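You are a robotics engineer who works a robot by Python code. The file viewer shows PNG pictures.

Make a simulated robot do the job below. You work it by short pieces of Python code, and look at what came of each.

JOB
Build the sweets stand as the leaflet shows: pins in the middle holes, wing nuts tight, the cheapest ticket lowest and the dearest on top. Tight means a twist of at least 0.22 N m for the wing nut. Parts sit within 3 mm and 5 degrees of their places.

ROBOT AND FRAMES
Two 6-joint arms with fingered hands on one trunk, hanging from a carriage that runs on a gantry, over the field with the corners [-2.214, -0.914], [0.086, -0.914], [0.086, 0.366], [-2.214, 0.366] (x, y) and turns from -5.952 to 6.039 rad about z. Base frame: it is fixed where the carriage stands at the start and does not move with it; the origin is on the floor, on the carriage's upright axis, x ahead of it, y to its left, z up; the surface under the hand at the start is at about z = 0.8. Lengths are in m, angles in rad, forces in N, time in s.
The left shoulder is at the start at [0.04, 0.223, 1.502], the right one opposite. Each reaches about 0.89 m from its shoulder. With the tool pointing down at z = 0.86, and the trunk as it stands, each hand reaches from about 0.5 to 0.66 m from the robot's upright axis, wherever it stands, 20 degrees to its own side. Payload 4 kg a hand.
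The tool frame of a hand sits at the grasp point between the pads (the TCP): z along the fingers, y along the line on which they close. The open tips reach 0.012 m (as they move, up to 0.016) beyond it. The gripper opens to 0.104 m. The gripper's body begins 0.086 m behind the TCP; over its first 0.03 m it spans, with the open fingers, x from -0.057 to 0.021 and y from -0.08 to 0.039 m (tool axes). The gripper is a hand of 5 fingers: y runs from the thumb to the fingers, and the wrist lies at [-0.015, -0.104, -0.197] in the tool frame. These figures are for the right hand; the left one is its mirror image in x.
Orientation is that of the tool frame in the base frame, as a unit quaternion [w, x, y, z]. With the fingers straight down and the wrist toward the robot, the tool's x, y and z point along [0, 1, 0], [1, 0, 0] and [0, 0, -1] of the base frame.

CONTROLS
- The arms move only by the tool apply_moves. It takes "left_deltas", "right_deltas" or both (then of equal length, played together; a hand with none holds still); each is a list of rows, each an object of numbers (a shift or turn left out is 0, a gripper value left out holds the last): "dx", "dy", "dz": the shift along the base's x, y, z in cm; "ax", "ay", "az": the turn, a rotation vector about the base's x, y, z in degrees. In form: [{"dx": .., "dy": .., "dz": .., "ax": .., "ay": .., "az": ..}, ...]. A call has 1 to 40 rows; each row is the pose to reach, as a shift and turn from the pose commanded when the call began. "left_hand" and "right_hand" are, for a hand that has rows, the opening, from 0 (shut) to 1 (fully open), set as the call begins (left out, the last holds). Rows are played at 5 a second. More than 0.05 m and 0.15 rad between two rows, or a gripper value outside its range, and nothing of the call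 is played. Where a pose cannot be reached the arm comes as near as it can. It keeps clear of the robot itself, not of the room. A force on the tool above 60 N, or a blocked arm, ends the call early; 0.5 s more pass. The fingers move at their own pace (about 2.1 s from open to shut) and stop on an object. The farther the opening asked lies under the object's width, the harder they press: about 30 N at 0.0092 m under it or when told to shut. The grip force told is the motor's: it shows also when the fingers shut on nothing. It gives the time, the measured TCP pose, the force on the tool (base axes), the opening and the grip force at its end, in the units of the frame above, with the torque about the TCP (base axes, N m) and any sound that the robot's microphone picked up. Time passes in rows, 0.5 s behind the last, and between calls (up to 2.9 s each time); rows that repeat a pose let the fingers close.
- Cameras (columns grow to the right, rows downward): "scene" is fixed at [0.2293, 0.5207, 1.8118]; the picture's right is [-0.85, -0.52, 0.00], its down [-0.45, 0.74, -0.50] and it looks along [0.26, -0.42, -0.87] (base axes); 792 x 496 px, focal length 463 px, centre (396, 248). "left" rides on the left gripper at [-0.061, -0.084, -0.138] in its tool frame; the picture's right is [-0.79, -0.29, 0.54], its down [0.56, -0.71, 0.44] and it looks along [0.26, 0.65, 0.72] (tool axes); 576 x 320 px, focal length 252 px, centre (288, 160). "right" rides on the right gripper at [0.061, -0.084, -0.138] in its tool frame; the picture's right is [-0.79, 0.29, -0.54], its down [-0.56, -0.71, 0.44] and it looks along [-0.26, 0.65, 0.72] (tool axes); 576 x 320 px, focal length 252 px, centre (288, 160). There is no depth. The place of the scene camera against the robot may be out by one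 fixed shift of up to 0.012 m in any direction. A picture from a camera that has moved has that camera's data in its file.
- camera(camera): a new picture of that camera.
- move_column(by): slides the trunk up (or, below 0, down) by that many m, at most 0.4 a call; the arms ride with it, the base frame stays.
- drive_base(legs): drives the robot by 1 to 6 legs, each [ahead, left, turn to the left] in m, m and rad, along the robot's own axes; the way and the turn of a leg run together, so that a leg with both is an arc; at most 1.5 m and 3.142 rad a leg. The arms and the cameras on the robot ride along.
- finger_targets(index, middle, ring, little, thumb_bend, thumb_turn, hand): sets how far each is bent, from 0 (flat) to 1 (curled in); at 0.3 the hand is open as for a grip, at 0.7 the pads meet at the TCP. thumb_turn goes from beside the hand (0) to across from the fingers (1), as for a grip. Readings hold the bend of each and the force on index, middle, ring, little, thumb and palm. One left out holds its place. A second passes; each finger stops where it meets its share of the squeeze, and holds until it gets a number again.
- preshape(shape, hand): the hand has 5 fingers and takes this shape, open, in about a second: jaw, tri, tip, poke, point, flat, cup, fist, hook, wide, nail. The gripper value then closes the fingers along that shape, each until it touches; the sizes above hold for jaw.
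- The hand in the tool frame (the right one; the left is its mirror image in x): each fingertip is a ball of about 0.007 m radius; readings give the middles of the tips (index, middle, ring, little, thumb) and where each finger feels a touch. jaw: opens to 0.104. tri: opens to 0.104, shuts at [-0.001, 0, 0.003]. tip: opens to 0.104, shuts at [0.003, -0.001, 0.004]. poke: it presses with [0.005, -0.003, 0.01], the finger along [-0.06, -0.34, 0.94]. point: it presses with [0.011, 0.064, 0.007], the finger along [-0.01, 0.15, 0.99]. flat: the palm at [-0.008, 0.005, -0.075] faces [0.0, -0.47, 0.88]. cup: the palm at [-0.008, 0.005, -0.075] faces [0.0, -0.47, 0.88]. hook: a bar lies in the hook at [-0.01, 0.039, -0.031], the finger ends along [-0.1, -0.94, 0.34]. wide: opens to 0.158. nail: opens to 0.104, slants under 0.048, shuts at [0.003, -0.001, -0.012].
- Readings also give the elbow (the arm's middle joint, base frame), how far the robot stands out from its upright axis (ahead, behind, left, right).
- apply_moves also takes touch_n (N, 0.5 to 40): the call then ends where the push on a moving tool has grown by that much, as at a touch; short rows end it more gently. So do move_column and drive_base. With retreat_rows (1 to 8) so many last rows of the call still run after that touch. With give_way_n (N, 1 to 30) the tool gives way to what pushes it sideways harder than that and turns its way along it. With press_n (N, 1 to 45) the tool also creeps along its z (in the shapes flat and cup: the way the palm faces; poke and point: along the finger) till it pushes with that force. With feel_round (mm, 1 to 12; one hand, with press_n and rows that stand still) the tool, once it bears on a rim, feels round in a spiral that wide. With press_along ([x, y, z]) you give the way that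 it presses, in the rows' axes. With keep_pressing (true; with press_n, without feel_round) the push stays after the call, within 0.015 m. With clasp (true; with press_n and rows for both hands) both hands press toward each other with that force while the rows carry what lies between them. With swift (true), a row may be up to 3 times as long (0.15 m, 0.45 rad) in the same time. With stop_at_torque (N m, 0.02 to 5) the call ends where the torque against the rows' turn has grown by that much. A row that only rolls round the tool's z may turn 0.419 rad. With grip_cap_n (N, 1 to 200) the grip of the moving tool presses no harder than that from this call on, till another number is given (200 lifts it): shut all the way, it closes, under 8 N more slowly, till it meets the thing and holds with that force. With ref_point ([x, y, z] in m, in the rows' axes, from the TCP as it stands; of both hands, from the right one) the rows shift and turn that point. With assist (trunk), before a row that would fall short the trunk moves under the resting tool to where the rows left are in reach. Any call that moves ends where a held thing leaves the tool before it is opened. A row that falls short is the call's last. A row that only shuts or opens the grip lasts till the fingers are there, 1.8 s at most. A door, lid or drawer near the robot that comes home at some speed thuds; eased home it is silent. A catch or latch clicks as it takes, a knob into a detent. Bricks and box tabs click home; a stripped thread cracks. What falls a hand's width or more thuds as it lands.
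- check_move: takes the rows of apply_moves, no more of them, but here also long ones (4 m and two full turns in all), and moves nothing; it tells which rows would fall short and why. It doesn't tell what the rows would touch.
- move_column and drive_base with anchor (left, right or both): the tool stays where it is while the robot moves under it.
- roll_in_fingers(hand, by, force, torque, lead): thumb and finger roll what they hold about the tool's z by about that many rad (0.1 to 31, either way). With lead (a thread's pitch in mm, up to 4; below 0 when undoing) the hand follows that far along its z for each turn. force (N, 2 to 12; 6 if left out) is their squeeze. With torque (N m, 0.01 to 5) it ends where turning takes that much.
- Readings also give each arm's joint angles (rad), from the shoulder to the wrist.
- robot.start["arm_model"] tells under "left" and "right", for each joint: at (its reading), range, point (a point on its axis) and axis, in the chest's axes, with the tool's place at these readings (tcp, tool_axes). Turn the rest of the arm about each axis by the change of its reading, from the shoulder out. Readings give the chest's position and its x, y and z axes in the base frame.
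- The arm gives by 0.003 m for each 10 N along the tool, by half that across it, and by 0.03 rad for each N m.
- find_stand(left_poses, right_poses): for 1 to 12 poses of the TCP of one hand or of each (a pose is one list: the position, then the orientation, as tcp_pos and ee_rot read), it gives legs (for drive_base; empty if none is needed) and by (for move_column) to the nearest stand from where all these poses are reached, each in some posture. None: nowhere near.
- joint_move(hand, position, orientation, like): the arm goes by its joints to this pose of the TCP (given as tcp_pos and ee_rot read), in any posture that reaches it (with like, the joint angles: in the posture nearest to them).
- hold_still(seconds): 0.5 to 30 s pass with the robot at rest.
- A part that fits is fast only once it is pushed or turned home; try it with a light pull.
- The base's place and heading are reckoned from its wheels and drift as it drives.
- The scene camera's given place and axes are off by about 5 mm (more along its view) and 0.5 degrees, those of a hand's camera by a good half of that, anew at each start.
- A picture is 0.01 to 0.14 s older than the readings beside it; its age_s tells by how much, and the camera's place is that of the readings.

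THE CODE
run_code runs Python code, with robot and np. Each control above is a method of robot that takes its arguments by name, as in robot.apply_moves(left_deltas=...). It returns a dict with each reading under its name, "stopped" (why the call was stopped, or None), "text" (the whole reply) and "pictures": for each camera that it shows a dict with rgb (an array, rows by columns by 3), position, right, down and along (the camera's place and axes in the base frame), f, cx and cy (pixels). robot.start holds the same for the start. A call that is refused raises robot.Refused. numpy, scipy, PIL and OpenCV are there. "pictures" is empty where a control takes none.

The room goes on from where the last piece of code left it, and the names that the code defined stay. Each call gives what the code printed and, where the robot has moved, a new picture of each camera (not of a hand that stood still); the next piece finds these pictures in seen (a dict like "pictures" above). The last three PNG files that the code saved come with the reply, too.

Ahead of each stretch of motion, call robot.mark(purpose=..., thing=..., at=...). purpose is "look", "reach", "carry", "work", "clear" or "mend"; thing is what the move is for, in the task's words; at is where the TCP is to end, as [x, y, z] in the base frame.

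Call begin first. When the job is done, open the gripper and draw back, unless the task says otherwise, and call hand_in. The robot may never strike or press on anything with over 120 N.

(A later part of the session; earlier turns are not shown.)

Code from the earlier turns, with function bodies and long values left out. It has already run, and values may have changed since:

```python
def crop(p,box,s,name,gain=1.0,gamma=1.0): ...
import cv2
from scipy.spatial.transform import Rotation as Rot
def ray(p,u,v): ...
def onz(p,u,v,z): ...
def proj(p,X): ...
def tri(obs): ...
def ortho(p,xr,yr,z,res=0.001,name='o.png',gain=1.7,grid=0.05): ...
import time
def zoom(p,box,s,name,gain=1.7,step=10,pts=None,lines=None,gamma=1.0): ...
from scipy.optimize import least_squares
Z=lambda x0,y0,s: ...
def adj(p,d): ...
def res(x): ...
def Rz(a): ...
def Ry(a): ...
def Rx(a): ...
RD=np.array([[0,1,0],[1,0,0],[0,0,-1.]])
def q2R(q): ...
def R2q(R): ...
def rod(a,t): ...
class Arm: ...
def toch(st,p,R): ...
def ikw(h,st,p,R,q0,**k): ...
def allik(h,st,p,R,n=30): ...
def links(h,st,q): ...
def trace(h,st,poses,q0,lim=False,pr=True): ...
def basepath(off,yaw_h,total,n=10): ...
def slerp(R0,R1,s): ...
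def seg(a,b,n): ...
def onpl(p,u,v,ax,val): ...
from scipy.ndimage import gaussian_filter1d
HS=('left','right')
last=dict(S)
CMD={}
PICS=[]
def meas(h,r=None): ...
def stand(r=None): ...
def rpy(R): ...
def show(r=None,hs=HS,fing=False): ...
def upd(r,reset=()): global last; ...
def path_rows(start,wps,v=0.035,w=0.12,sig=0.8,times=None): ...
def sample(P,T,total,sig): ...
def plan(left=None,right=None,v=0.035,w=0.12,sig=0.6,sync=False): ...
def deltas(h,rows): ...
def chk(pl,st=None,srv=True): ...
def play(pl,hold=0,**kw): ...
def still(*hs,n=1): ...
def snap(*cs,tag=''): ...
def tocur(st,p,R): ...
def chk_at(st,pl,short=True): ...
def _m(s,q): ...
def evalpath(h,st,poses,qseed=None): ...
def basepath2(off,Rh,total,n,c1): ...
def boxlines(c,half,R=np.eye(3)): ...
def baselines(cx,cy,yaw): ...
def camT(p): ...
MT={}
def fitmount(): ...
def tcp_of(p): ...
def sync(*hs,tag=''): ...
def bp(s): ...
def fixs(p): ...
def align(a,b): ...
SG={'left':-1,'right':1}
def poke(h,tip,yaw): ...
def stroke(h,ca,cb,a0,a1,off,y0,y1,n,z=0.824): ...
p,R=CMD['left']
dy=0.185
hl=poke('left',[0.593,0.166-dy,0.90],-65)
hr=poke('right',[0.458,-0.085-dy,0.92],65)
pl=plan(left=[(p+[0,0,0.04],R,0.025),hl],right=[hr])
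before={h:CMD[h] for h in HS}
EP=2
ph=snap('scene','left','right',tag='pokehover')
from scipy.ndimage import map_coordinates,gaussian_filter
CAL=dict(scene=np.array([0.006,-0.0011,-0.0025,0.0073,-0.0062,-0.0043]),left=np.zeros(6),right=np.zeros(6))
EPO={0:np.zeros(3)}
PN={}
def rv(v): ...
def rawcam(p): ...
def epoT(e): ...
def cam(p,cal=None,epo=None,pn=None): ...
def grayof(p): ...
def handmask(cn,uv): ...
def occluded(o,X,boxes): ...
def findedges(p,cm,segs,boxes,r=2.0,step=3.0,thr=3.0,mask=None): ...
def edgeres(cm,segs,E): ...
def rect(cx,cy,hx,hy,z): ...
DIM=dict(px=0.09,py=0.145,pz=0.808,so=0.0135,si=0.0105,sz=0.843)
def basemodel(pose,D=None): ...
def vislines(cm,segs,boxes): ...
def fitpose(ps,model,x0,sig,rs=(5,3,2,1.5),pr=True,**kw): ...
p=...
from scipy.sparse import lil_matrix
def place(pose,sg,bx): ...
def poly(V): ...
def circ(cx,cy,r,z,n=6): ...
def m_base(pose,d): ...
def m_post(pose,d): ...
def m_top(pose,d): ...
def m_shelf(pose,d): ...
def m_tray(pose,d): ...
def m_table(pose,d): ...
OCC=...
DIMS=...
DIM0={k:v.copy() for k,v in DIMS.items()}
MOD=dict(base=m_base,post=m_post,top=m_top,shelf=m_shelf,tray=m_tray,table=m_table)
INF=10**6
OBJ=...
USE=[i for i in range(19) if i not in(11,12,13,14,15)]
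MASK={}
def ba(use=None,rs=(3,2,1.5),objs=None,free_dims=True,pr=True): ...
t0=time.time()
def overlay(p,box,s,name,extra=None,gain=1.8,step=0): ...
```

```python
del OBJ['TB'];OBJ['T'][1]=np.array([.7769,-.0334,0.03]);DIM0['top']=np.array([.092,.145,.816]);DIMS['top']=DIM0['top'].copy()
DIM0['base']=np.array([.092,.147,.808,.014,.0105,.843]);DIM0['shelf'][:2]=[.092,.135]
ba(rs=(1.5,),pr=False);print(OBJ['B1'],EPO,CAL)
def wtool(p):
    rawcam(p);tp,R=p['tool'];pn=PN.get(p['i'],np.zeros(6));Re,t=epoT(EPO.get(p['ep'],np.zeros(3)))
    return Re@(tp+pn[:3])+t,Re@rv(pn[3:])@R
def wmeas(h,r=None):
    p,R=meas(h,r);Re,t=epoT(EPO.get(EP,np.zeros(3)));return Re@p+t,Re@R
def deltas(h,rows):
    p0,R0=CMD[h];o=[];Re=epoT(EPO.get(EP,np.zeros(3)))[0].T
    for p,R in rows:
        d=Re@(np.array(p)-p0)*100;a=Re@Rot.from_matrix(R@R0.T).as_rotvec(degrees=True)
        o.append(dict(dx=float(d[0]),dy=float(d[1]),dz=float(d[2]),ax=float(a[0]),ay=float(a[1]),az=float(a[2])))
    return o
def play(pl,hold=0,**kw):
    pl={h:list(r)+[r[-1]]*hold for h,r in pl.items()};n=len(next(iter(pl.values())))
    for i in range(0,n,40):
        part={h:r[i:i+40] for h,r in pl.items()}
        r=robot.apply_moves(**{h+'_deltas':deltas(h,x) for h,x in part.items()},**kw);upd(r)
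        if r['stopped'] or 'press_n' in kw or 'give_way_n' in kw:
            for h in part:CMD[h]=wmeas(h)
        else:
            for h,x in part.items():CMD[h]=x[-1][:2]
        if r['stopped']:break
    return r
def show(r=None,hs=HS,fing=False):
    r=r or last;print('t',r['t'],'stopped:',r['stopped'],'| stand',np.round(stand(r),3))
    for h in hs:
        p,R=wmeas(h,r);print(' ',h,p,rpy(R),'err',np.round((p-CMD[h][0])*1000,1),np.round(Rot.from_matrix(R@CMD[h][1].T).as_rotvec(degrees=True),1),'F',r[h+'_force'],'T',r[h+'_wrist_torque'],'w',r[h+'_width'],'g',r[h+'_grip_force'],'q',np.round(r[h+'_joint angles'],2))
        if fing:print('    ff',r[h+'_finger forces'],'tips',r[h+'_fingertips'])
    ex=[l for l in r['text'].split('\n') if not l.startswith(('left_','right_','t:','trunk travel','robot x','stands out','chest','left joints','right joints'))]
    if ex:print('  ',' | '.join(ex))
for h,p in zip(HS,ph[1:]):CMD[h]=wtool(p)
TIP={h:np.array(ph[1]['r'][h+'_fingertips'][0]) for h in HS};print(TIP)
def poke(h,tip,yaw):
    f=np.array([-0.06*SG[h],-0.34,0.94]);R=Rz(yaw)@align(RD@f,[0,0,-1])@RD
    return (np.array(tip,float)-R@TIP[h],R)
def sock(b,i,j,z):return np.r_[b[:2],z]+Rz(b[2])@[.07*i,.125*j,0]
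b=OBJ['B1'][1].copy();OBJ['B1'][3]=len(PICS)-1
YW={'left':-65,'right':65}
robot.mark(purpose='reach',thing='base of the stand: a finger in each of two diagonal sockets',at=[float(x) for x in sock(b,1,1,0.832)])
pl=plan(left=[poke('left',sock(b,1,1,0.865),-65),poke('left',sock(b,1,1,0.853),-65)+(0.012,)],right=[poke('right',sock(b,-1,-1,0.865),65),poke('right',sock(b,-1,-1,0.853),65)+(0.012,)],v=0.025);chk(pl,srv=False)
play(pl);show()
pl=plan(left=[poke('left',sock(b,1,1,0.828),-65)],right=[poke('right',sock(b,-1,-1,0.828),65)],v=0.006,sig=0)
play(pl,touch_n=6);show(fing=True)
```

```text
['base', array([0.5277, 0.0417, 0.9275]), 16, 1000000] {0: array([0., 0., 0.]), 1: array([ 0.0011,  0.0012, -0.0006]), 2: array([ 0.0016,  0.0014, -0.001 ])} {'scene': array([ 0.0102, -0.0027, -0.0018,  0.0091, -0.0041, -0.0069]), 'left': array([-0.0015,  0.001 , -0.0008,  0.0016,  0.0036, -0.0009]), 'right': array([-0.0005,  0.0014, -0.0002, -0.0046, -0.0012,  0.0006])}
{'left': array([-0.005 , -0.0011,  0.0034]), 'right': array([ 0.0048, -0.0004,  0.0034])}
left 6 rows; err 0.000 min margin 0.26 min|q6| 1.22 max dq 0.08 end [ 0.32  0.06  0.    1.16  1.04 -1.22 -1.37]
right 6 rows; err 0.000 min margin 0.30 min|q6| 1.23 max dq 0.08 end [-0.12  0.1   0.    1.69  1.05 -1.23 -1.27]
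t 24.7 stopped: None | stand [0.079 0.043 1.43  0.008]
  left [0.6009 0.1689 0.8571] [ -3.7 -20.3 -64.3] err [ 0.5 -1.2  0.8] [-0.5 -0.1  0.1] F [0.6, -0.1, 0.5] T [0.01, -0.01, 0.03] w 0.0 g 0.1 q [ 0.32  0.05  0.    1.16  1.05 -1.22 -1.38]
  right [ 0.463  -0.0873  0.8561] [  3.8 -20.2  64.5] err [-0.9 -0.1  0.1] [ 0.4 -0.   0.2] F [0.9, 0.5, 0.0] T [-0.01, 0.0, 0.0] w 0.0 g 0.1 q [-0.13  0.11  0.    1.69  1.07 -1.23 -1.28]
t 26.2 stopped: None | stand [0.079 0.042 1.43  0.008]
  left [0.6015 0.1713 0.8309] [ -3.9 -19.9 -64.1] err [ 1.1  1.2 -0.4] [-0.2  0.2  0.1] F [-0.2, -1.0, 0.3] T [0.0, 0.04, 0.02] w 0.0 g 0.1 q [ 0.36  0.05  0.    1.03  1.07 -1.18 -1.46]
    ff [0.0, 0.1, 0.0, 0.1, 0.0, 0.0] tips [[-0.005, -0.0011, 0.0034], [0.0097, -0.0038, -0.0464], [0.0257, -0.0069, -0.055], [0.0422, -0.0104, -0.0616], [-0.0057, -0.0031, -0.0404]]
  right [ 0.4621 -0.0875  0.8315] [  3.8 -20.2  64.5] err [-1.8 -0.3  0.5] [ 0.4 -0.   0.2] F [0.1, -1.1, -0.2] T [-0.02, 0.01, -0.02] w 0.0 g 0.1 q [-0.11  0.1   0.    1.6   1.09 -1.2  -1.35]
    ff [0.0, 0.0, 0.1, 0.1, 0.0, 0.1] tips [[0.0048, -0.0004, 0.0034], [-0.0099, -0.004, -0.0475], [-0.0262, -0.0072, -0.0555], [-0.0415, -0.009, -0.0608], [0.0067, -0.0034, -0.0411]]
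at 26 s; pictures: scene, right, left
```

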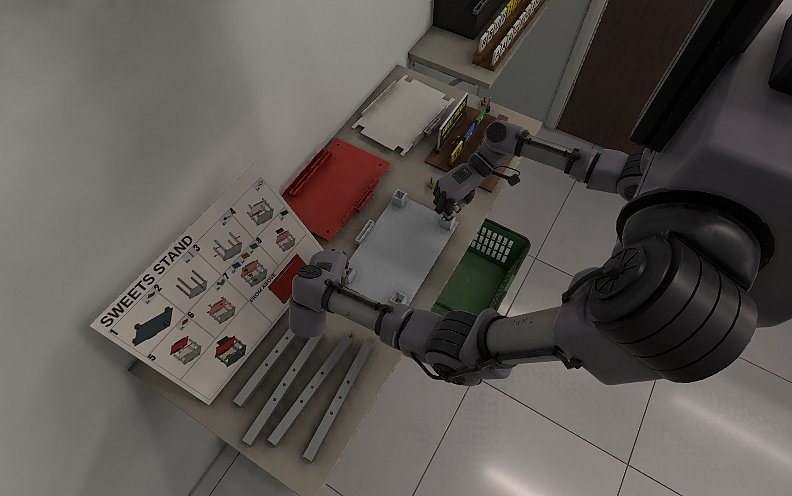

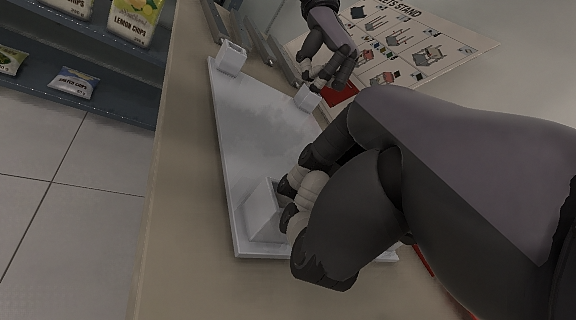

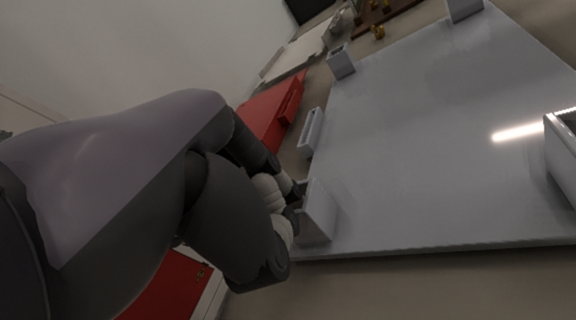

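```python
cA=b[:2].copy();cB=np.array([0.487,0.04])
def st1(s):
    k=min(1,s*3);k=k*(2-k);c=cA+(cB-cA)*k;return np.r_[c,b[2]+(93-b[2])*s]
def steer(fn,ss,ij):
    return {'left':[poke('left',sock(fn(s),*ij,0.828),-65) for s in ss],'right':[poke('right',sock(fn(s),-ij[0],-ij[1],0.828),65) for s in ss]}
chk(steer(st1,np.linspace(0.05,1,20),(1,1)))
robot.mark(purpose='work',thing='base of the stand: turn its ticket slot to the front',at=[float(x) for x in sock(st1(1),1,1,0.832)])
play(steer(st1,[0.01,0.035,0.07,0.11,0.15,0.2,0.25,0.29,0.31],(1,1)));show(fing=True)
p=snap('scene',tag='steer');xb=fitpose([p],lambda x:m_base(x,DIMS['base']),st1(0.31)-[0,0,3],np.array([.01,.01,4]),rs=(6,4,3,2));print(st1(0.31))
OBJ['B1'][3]=18
overlay(p,(310,160,490,330),6,'a.png',extra=[m_base(xb,DIMS['base'])]);
```

```text
left 20 rows; err 0.000 min margin 0.08 min|q6| 1.20 max dq 0.11 end [-0.37 -0.12  0.    1.82  0.89 -1.21 -1.41]
right 20 rows; err 0.000 min margin 0.16 min|q6| 1.10 max dq 0.04 end [ 0.42 -0.04  0.    0.93  0.99 -1.1  -1.46]
every row is in reach
left fingertips at the last pose, as now bent (base frame): [[0.357, 0.102, 0.828], [0.365, 0.127, 0.873], [0.378, 0.139, 0.878], [0.39, 0.151, 0.883], [0.352, 0.118, 0.869]]
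right fingertips at the last pose, as now bent (base frame): [[0.614, -0.025, 0.829], [0.621, -0.052, 0.874], [0.634, -0.064, 0.88], [0.647, -0.074, 0.883], [0.608, -0.042, 0.87]]
t 28.5 stopped: None | stand [0.079 0.042 1.43  0.007]
  left [0.4953 0.1853 0.8313] [ -3.4 -20.2 -64.2] err [ 4.  -0.3  0. ] [-0.2 -0.4  0.2] F [10.2, -1.8, 1.8] T [0.04, 0.09, 0.03] w 0.0 g 0.1 q [-0.    0.11  0.    1.49  1.1  -1.21 -1.37]
    ff [12.7, 0.0, 0.0, 0.0, 0.0, 0.1] tips [[-0.005, -0.0011, 0.0034], [0.0097, -0.0038, -0.0464], [0.0257, -0.0069, -0.055], [0.0422, -0.0104, -0.0616], [-0.0057, -0.0031, -0.0404]]
  right [ 0.4895 -0.1081  0.8311] [  3.8 -19.7  64.3] err [-2.4 -2.1  0.1] [-0.1  0.2 -0. ] F [-9.6, 1.6, 1.2] T [-0.02, 0.03, -0.01] w 0.0 g 0.1 q [-0.03  0.14  0.    1.5   1.13 -1.2  -1.36]
    ff [13.3, 0.0, 0.1, 0.1, 0.1, 0.0] tips [[0.0044, -0.0043, 0.0021], [-0.0099, -0.004, -0.0475], [-0.0262, -0.0072, -0.0555], [-0.0415, -0.009, -0.0608], [0.0053, -0.004, -0.042]]
fit [ 0.4887  0.0376 25.2498] n [92] med 0.33 px
[ 0.4872  0.04   29.47  ]
at 28 s; pictures: scene, right, left, a.png
```

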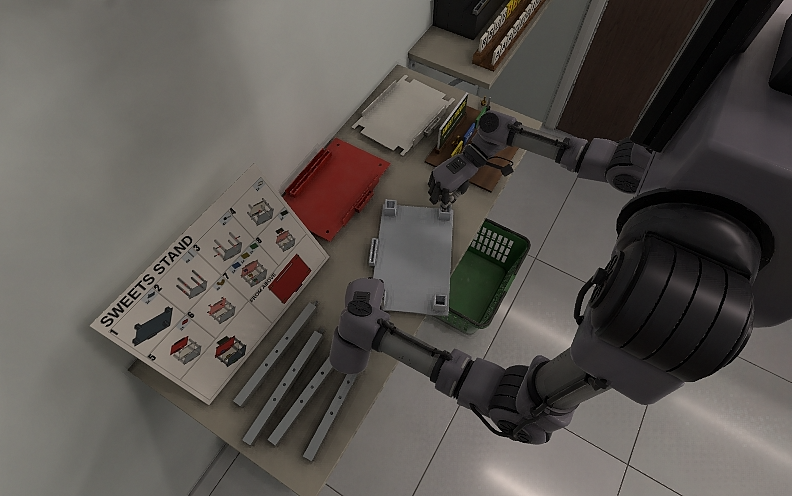

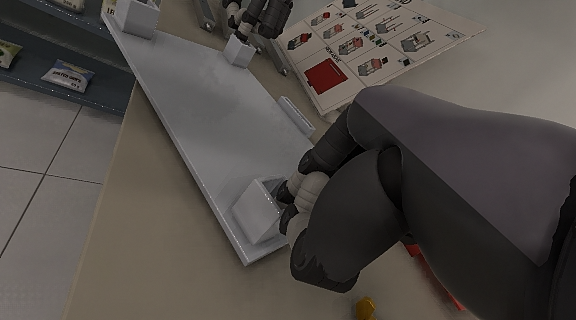

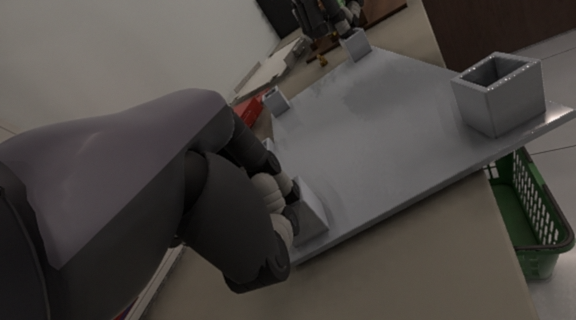

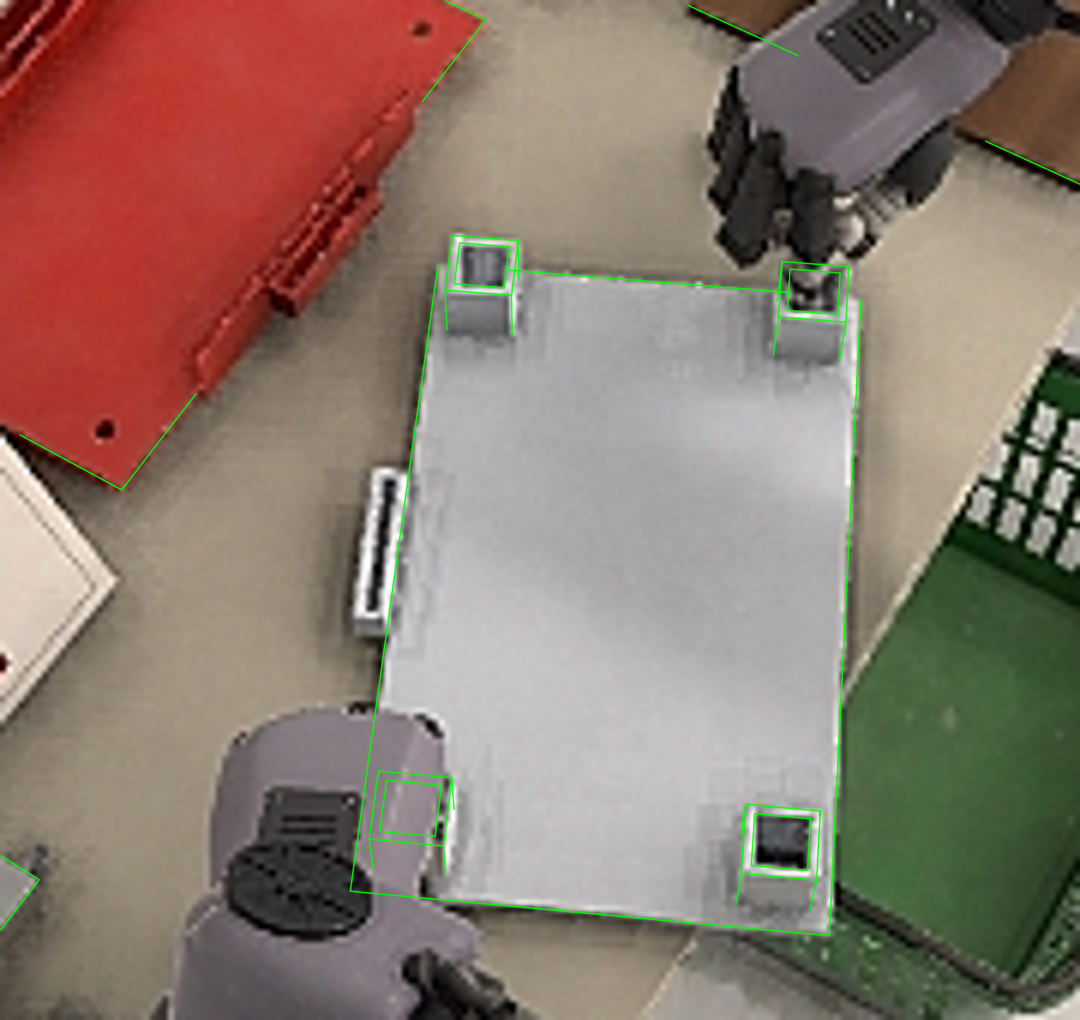

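```python
ss=[0.33,0.37,0.42,0.48,0.54,0.6,0.66,0.72,0.78,0.84,0.9,0.95,0.99,1.015,1.025]
play(steer(st1,ss,(1,1)));show(fing=True)
p=snap('scene',tag='steer');xb=fitpose([p],lambda x:m_base(x,DIMS['base']),st1(1.025)-[0,0,5],np.array([.01,.01,4]),rs=(6,4,3,2));print(st1(1.025))
overlay(p,(310,160,490,330),6,'a.png',extra=[m_base(xb,DIMS['base'])]);
```

```text
t 32.0 stopped: None | stand [0.079 0.042 1.43  0.008]
  left [0.3611 0.1027 0.8314] [ -3.5 -19.9 -64.4] err [0.4 2.3 0.1] [ 0.  -0.2 -0. ] F [1.0, 5.3, 0.5] T [0.01, 0.03, -0.02] w 0.0 g 0.1 q [-0.38 -0.13  0.    1.82  0.88 -1.21 -1.42]
    ff [4.7, 0.0, 0.1, 0.0, 0.1, 0.0] tips [[-0.005, -0.0011, 0.0034], [0.0097, -0.0038, -0.0464], [0.0257, -0.0069, -0.055], [0.0422, -0.0104, -0.0616], [-0.0057, -0.0031, -0.0404]]
  right [ 0.6242 -0.0267  0.8308] [  3.6 -19.7  64.3] err [ 2.1 -5.7 -0.2] [-0.2  0.  -0.1] F [0.7, -7.1, -0.4] T [-0.03, -0.03, 0.01] w 0.0 g 0.0 q [ 0.43 -0.04  0.    0.92  0.99 -1.1  -1.46]
    ff [6.6, 0.0, 0.0, 0.0, 0.0, 0.1] tips [[0.0048, 0.0007, 0.0026], [-0.0099, -0.004, -0.0475], [-0.0262, -0.0072, -0.0555], [-0.0415, -0.009, -0.0608], [0.0062, -0.003, -0.041]]
fit [ 0.4882  0.0392 92.229 ] n [89] med 0.22 px
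[ 0.487   0.04   95.3018]
at 32 s; pictures: scene, right, left, a.png
```

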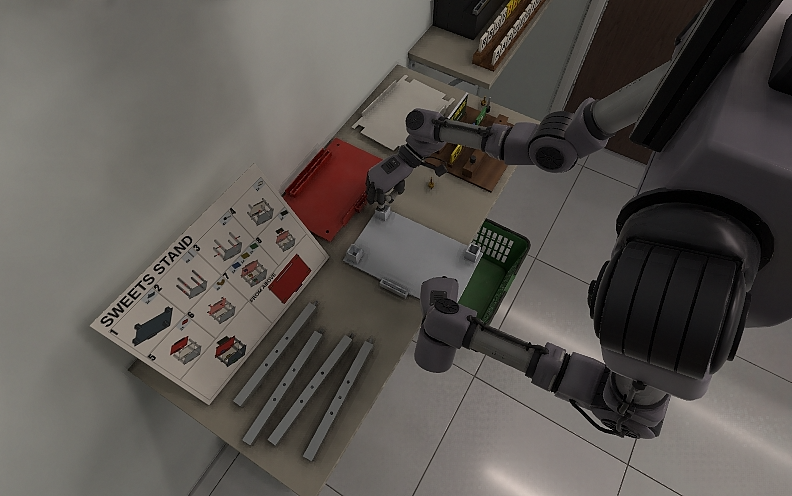

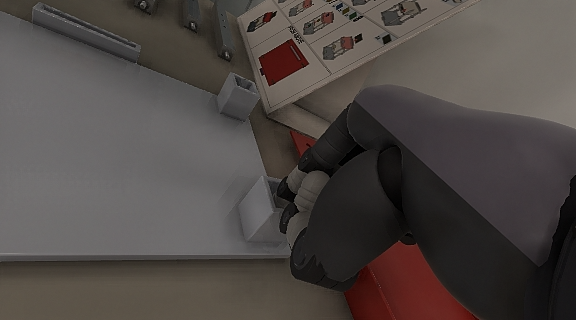

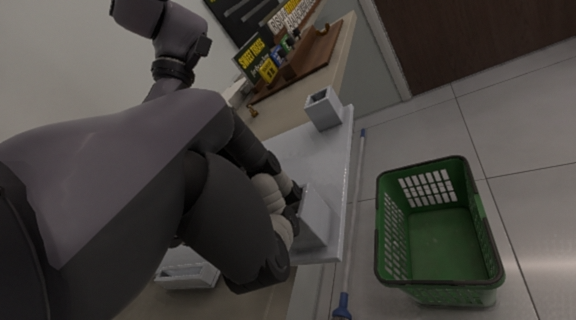

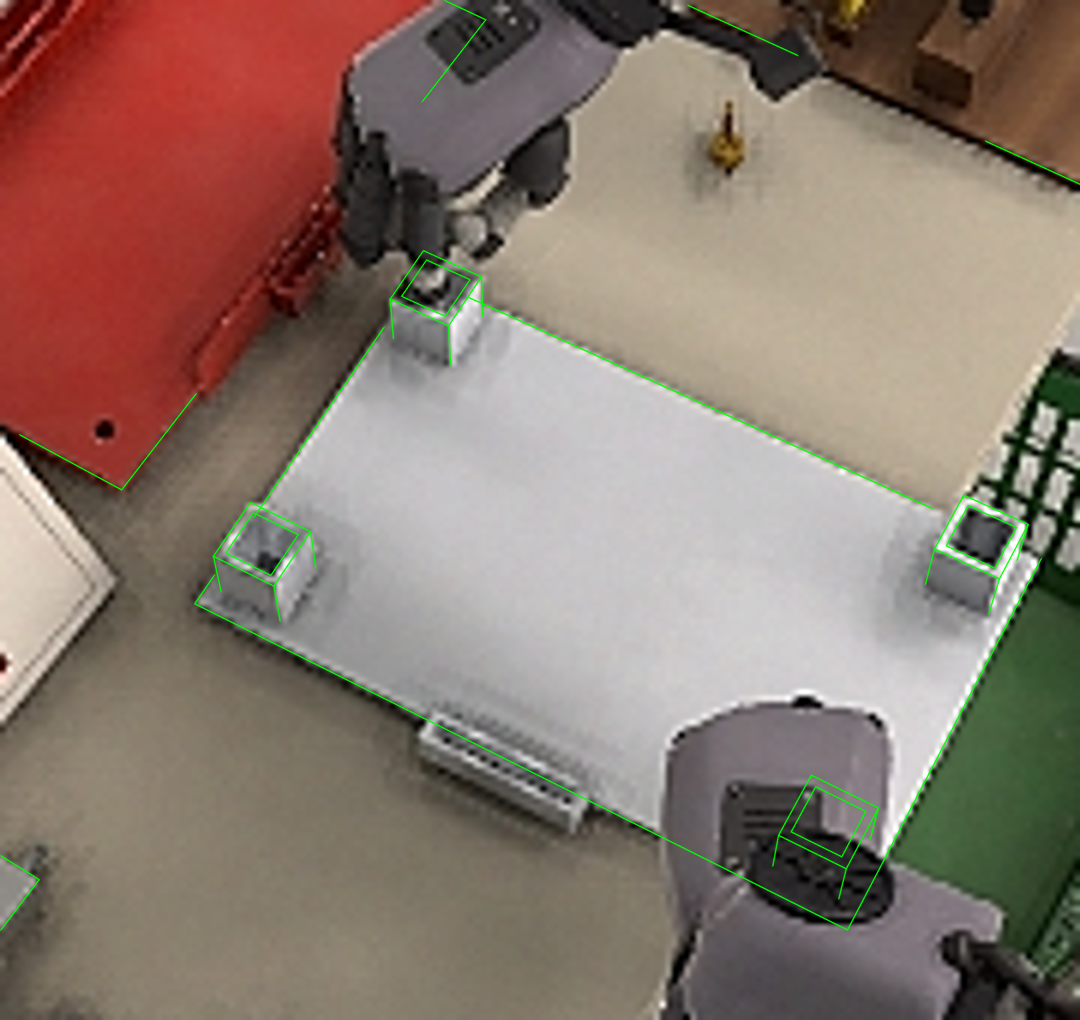

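```python
b2=xb.copy()
robot.mark(purpose='reach',thing='base of the stand: the other two sockets',at=[float(x) for x in sock(b2,1,-1,0.832)])
def hop(h,a,c):
    y=YW[h];return [poke(h,sock(b2,*a,0.831),y)+(0.008,),poke(h,sock(b2,*a,0.885),y)+(0.025,),poke(h,sock(b2,*c,0.885),y),poke(h,sock(b2,*c,0.853),y)+(0.015,)]
pl=plan(left=hop('left',(1,1),(1,-1)),right=hop('right',(-1,-1),(-1,1)),sync=True,sig=0.5);chk(pl)
play(pl);show()
ph=snap('scene','left','right',tag='pokehover2')
OBJ['B2']=['base',b2.copy(),ph[0]['i'],ph[2]['i']]
for p in ph:fitpose([p],lambda x:m_base(x,DIMS['base']),b2,np.array([.01,.01,4]),rs=(4,3,2))
b2=fitpose(ph,lambda x:m_base(x,DIMS['base']),b2,np.array([.01,.01,4]),rs=(4,3,2));USE+=[p['i'] for p in ph]
for h,p in zip(HS,ph[1:]):print(h,(wtool(p)[0]-CMD[h][0])*1000,p['r'][h+'_fingertips'][0])
```

```text
left 15 rows; err 0.000 min margin 0.06 min|q6| 1.17 max dq 0.14 end [ 0.37 -0.05  0.    1.09  0.94 -1.17 -1.37]
right 15 rows; err 0.000 min margin 0.13 min|q6| 1.09 max dq 0.15 end [-0.39 -0.06  0.    1.91  0.92 -1.23 -1.33]
every row is in reach
left fingertips at the last pose, as now bent (base frame): [[0.61, 0.112, 0.853], [0.617, 0.138, 0.898], [0.63, 0.15, 0.903], [0.642, 0.162, 0.908], [0.603, 0.129, 0.894]]
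right fingertips at the last pose, as now bent (base frame): [[0.365, -0.037, 0.855], [0.372, -0.064, 0.899], [0.384, -0.076, 0.905], [0.398, -0.086, 0.908], [0.358, -0.055, 0.895]]
t 35.5 stopped: None | stand [0.079 0.043 1.43  0.008]
  left [0.6173 0.1175 0.8562] [ -3.6 -20.  -64.4] err [ 2.2  1.3 -0.1] [-0.1 -0.1 -0.1] F [-0.3, -0.3, -0.4] T [0.0, -0.01, -0.04] w 0.0 g 0.0 q [ 0.37 -0.05  0.    1.09  0.94 -1.18 -1.37]
  right [ 0.3713 -0.0383  0.8552] [  3.6 -19.9  64.3] err [ 1.   0.1 -0.8] [ 0.  -0.  -0.1] F [0.9, 0.3, -0.3] T [-0.01, 0.01, -0.04] w 0.0 g 0.1 q [-0.39 -0.05  0.    1.91  0.92 -1.23 -1.33]
fit [ 0.4886  0.039  92.227 ] n [87] med 0.31 px
fit [ 0.4892  0.0384 92.4861] n [107] med 0.24 px
fit [ 0.4879  0.0352 92.1878] n [90] med 0.50 px
fit [ 0.4892  0.0383 92.5624] n [89, 107, 78] med 0.36 px
left [1.1741 1.0893 0.3833] [-0.005, -0.0011, 0.0034]
right [ 1.1984  0.1543 -1.3736] [0.0047, 0.0004, 0.0029]
at 36 s; pictures: scene, right, left
```

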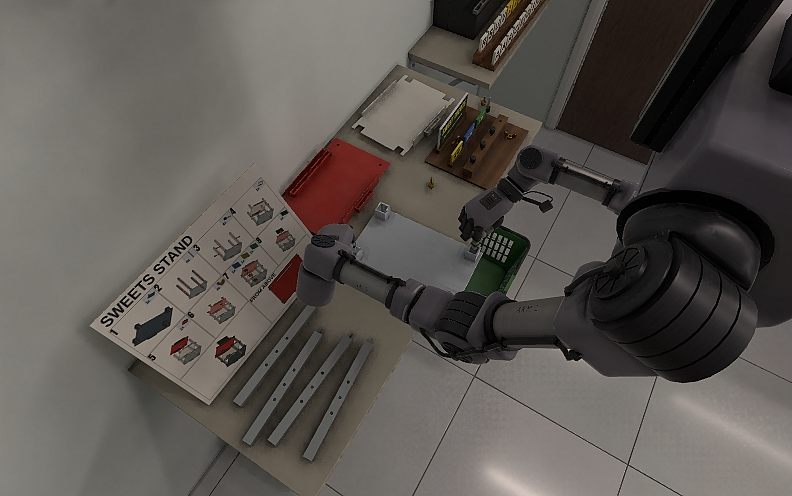

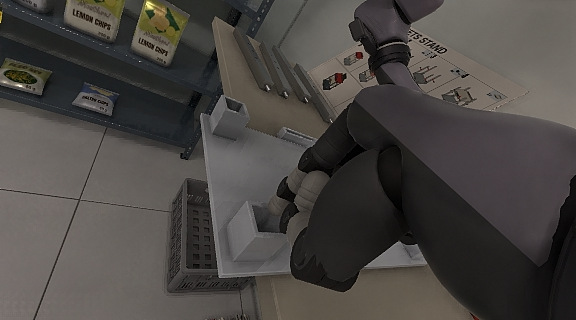

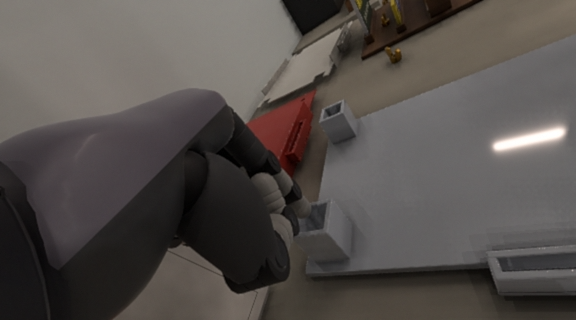

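```python
OBJ['B2'][1]=b2.copy()
pl=plan(left=[poke('left',sock(b2,1,-1,0.828)-[.001,.001,0],-65)],right=[poke('right',sock(b2,-1,1,0.829)-[.001,0.001,0],65)],v=0.006,sig=0)
r=play(pl,touch_n=6);show()
cF=np.array([0.488,0.06])
def st2(s):
    k=np.clip((s-0.3)/0.6,0,1);k=k*k*(3-2*k);c=np.array([0.487,0.039])+(cF-[0.487,0.039])*k;return np.r_[c,b2[2]+(183.5-b2[2])*s]
if not r['stopped']:
    ss=[0.015,0.04,0.08,0.13,0.19,0.25,0.31,0.37,0.43,0.49,0.55,0.61,0.67,0.73,0.79,0.85,0.9,0.94,0.97,0.99,1.0]
    pl=steer(st2,ss,(1,-1));chk(pl,srv=False)
    robot.mark(purpose='work',thing='base of the stand: turn its ticket slot to the front',at=[float(x) for x in sock(st2(1),1,-1,0.832)])
    play(pl);show(fing=True)
    p=snap('scene',tag='steer');xb=fitpose([p],lambda x:m_base(x,DIMS['base']),st2(1)-[0,0,3.5],np.array([.01,.01,4]),rs=(6,4,3,2));print(st2(1))
    overlay(p,(320,180,500,340),6,'a.png',extra=[m_base(xb,DIMS['base'])]);
```

```text
t 37.1 stopped: None | stand [0.079 0.043 1.43  0.008]
  left [0.6171 0.1167 0.8302] [ -3.6 -20.  -64.4] err [ 2.5  1.7 -1.1] [-0.1 -0.1 -0.1] F [-0.3, -0.4, 0.7] T [-0.02, 0.0, 0.0] w 0.0 g 0.1 q [ 0.42 -0.05  0.    0.93  0.99 -1.11 -1.47]
  right [ 0.3704 -0.0428  0.8335] [  3.7 -19.9  64.4] err [-0.3 -1.8  1.5] [0.  0.  0.1] F [0.2, 0.0, -0.8] T [0.03, 0.01, 0.0] w 0.0 g 0.0 q [-0.36 -0.03  0.    1.83  0.96 -1.19 -1.38]
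left 21 rows; err 0.000 min margin 0.16 min|q6| 1.12 max dq 0.05 end [-0.23  0.12  0.    1.71  1.11 -1.19 -1.36]
right 21 rows; err 0.000 min margin 0.17 min|q6| 1.18 max dq 0.05 end [ 0.23  0.03  0.    1.21  1.03 -1.18 -1.4 ]
t 39.1 stopped: stopped in row 8 (right hand): the force on the tool passed its limit at 65 N (the readings are from after the stop); the commanded pose is now the measured one | stand [0.077 0.044 1.429 0.008]
  left [0.5692 0.1638 0.8316] [ -3.8 -19.9 -64.2] err [0. 0. 0.] [0. 0. 0.] F [-3.6, -2.1, 0.3] T [-0.02, 0.01, -0.03] w 0.0 g 0.0 q [ 0.25  0.04  0.    1.19  1.04 -1.19 -1.41]
    ff [5.0, 0.1, 0.1, 0.0, 0.0, 0.0] tips [[-0.005, -0.0043, 0.0021], [0.0097, -0.0038, -0.0464], [0.0257, -0.0069, -0.055], [0.0422, -0.0104, -0.0616], [-0.0056, -0.004, -0.041]]
  right [ 0.3844 -0.0675  0.8298] [  7.  -19.9  65.4] err [0. 0. 0.] [0. 0. 0.] F [-15.2, 14.4, 3.9] T [-0.15, 0.02, 0.08] w 0.0 g 0.0 q [-0.28  0.08  0.    1.75  1.08 -1.23 -1.34]
    ff [31.9, 0.0, 0.0, 0.0, 0.0, 0.0] tips [[0.0061, 0.0032, 0.0032], [-0.0099, -0.004, -0.0475], [-0.0262, -0.0072, -0.0555], [-0.0415, -0.009, -0.0608], [0.0062, -0.003, -0.041]]
   stops so far: 1, the hardest at 65 N | stopped in row 8 (right hand): the force on the tool passed its limit at 65 N (the readings are from after the stop); the commanded pose is now the measured one
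fit [  0.4816   0.0526 181.5742] n [47] med 0.58 px
[  0.488   0.06  183.5  ]
at 39 s; hardest force stop 65 N; pictures: scene, right, left, a.png
```

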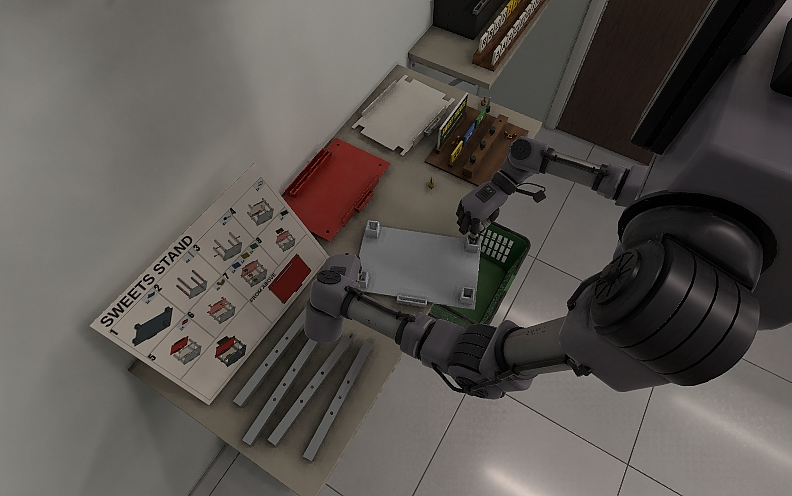

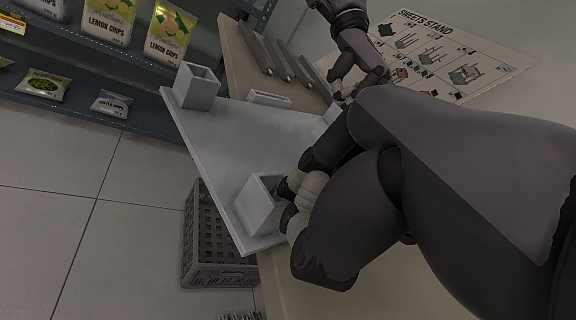

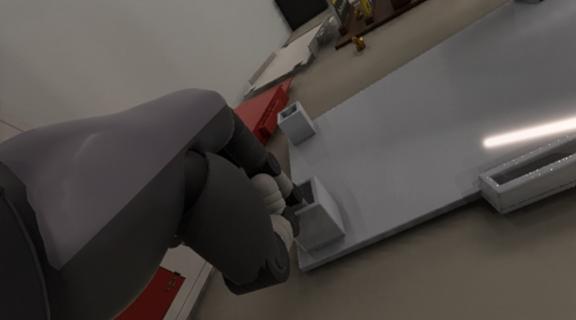

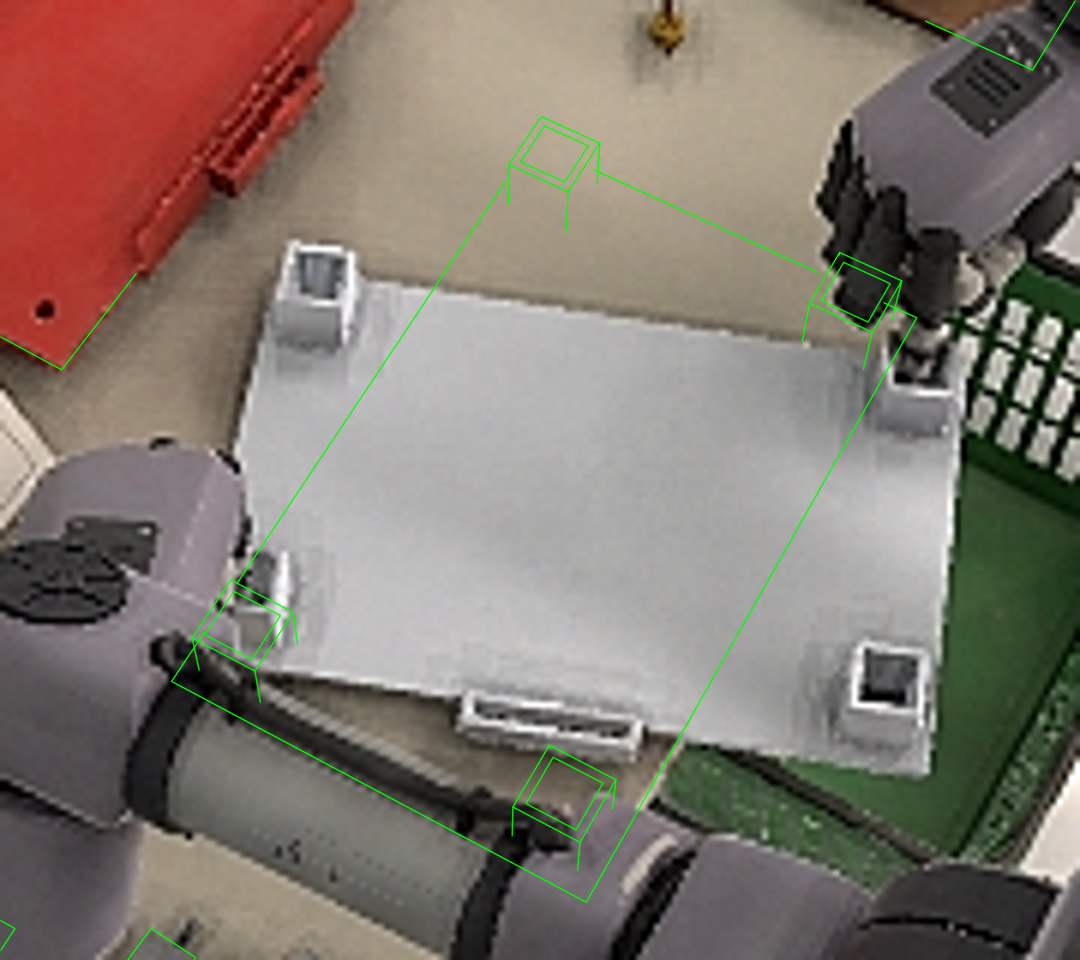

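```python
ph=snap('scene','left','right',tag='stuck')
def m6(model,x,z0=0.8):
    sg,bx=model([0,0,0]);R=Rz(x[2])@Ry(x[5])@Rx(x[4]);c=np.array([x[0],x[1],z0+x[3]]);o=np.array([0,0,z0])
    return [(c+R@(a-o),c+R@(b-o)) for a,b in sg],[(c+R@(a-o),h,R@Rb) for a,h,Rb in bx]
mb=lambda x:m_base(x,DIMS['base'])
xb=fitpose(ph[:1],mb,[0.48,0.047,114],np.array([.01,.01,4]),rs=(6,4,3,2))
for p in ph:x6=fitpose([p],lambda x:m6(mb,x),np.r_[xb,0,0,0],np.array([.01,.01,4,.003,2,2]),rs=(4,3,2))
x6=fitpose(ph,lambda x:m6(mb,x),np.r_[xb,0,0,0],np.array([.01,.01,4,.003,2,2]),rs=(4,3,2))
for i,j in((1,1),(1,-1),(-1,1),(-1,-1)):print(i,j,sock(x6,i,j,0.8))
overlay(ph[2],(150,40,330,290),5,'a.png',extra=[m6(mb,x6)]);zoom(ph[2],(180,150,310,290),8,'b.png',step=0,gain=2.2);zoom(ph[1],(270,90,576,290),4,'c.png',step=0,gain=2.2);
```

```text
fit [  0.4675   0.0511 111.2209] n [94] med 0.33 px
fit [  0.4677   0.0508 111.134   -0.0005   0.35    -0.2535] n [97] med 0.35 px
fit [  0.4665   0.0527 111.3801   0.0012  -0.4721  -0.3979] n [84] med 0.16 px
fit [  0.4666   0.0559 112.1979  -0.0037  -0.0046  -0.4248] n [101] med 0.18 px
fit [  0.4672   0.0518 111.3375  -0.0004  -0.7833   0.1771] n [94, 86, 111] med 0.39 px
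1 1 [0.3253 0.0715 0.8   ]
1 -1 [0.5582 0.1625 0.8   ]
-1 1 [ 0.3763 -0.0589  0.8   ]
-1 -1 [0.6091 0.0321 0.8   ]
at 40 s; pictures: a.png, b.png, c.png
```

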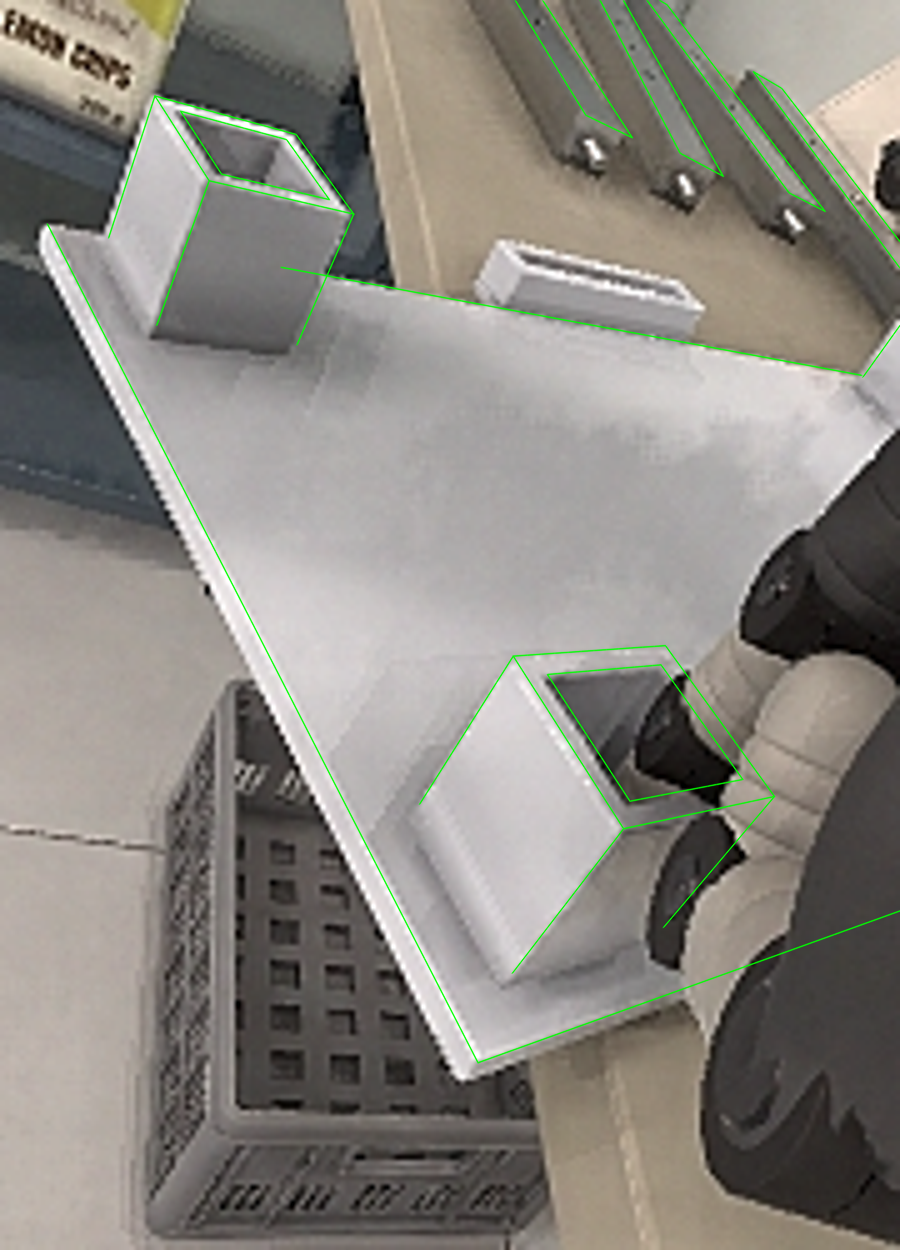

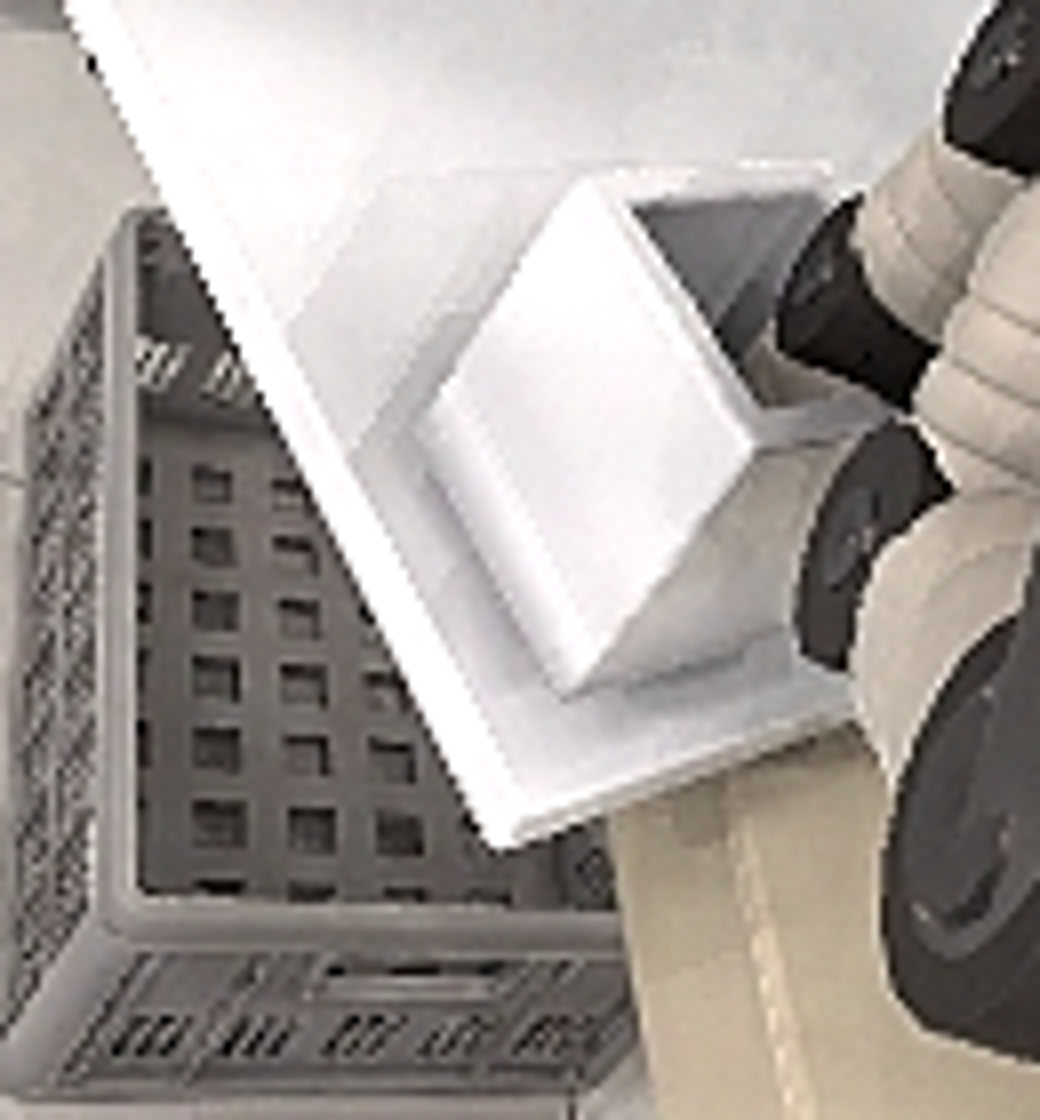

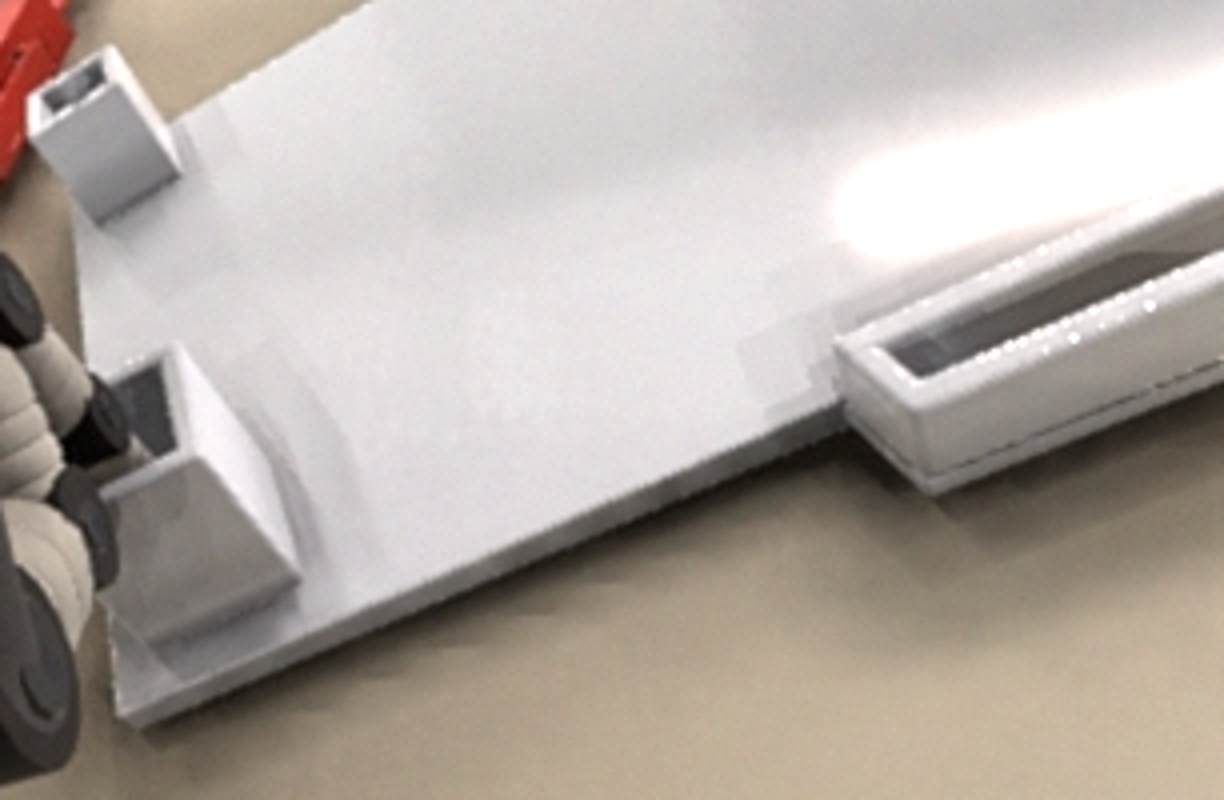

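```python
b3=x6[:3].copy();print(b3)
def poke2(h,b,ij,z,d,lean=0):
    s=sock(b,*ij,z);u=s-np.r_[b[:2],z];u/=np.linalg.norm(u)
    f=np.array([-0.06*SG[h],-0.34,0.94]);R=Rz(YW[h])@align(RD@f,[0,0,-1])@RD
    R=align([0,0,-1],np.array([0,0,-1])+np.tan(np.radians(lean))*u)@R
    return (s+u*d-R@TIP[h],R)
robot.mark(purpose='mend',thing='base of the stand: lift its corner over the edge of the table',at=[float(x) for x in sock(b3,-1,1,0.84)])
pl=plan(left=[poke2('left',b3,(1,-1),0.827,0.010,4)],right=[poke2('right',b3,(-1,1),0.826,0.010,4)],v=0.004,w=0.03,sig=0)
for h in HS:print(h,(pl[h][-1][0]-CMD[h][0])*1000)
play(pl,hold=1);show(fing=True)
```

```text
[  0.4672   0.0518 111.3375]
left [-0.1269  8.4815 -1.013 ]
right [-10.1012  -1.7065  -0.8053]
t 41.0 stopped: None | stand [0.076 0.042 1.43  0.008]
  left [0.5672 0.1668 0.8298] [  0.2 -18.4 -65.8] err [-1.9 -5.5 -0.8] [-0.3 -0.1 -0.2] F [-12.2, -6.8, 2.0] T [0.02, 0.04, -0.04] w 0.0 g 0.0 q [ 0.21  0.03  0.    1.26  0.99 -1.17 -1.43]
    ff [14.8, 0.0, 0.0, 0.0, 0.0, 0.1] tips [[-0.0063, 0.0019, 0.0046], [0.0097, -0.0038, -0.0464], [0.0257, -0.0069, -0.055], [0.0422, -0.0104, -0.0616], [-0.006, -0.0036, -0.041]]
  right [ 0.3838 -0.0749  0.8294] [  4.1 -16.5  63.6] err [ 9.5 -5.7  0.4] [ 0.3 -0.7 -0.6] F [0.0, 10.0, 1.1] T [0.0, -0.02, -0.04] w 0.0 g 0.0 q [-0.32  0.04  0.    1.81  0.96 -1.19 -1.31]
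    ff [9.7, 0.0, 0.0, 0.0, 0.1, 0.1] tips [[0.0061, 0.0023, 0.0045], [-0.0099, -0.004, -0.0475], [-0.0262, -0.0072, -0.0555], [-0.0415, -0.009, -0.0608], [0.0062, -0.003, -0.041]]
   stops so far: 1, the hardest at 65 N
at 41 s; pictures: scene, right, left
```

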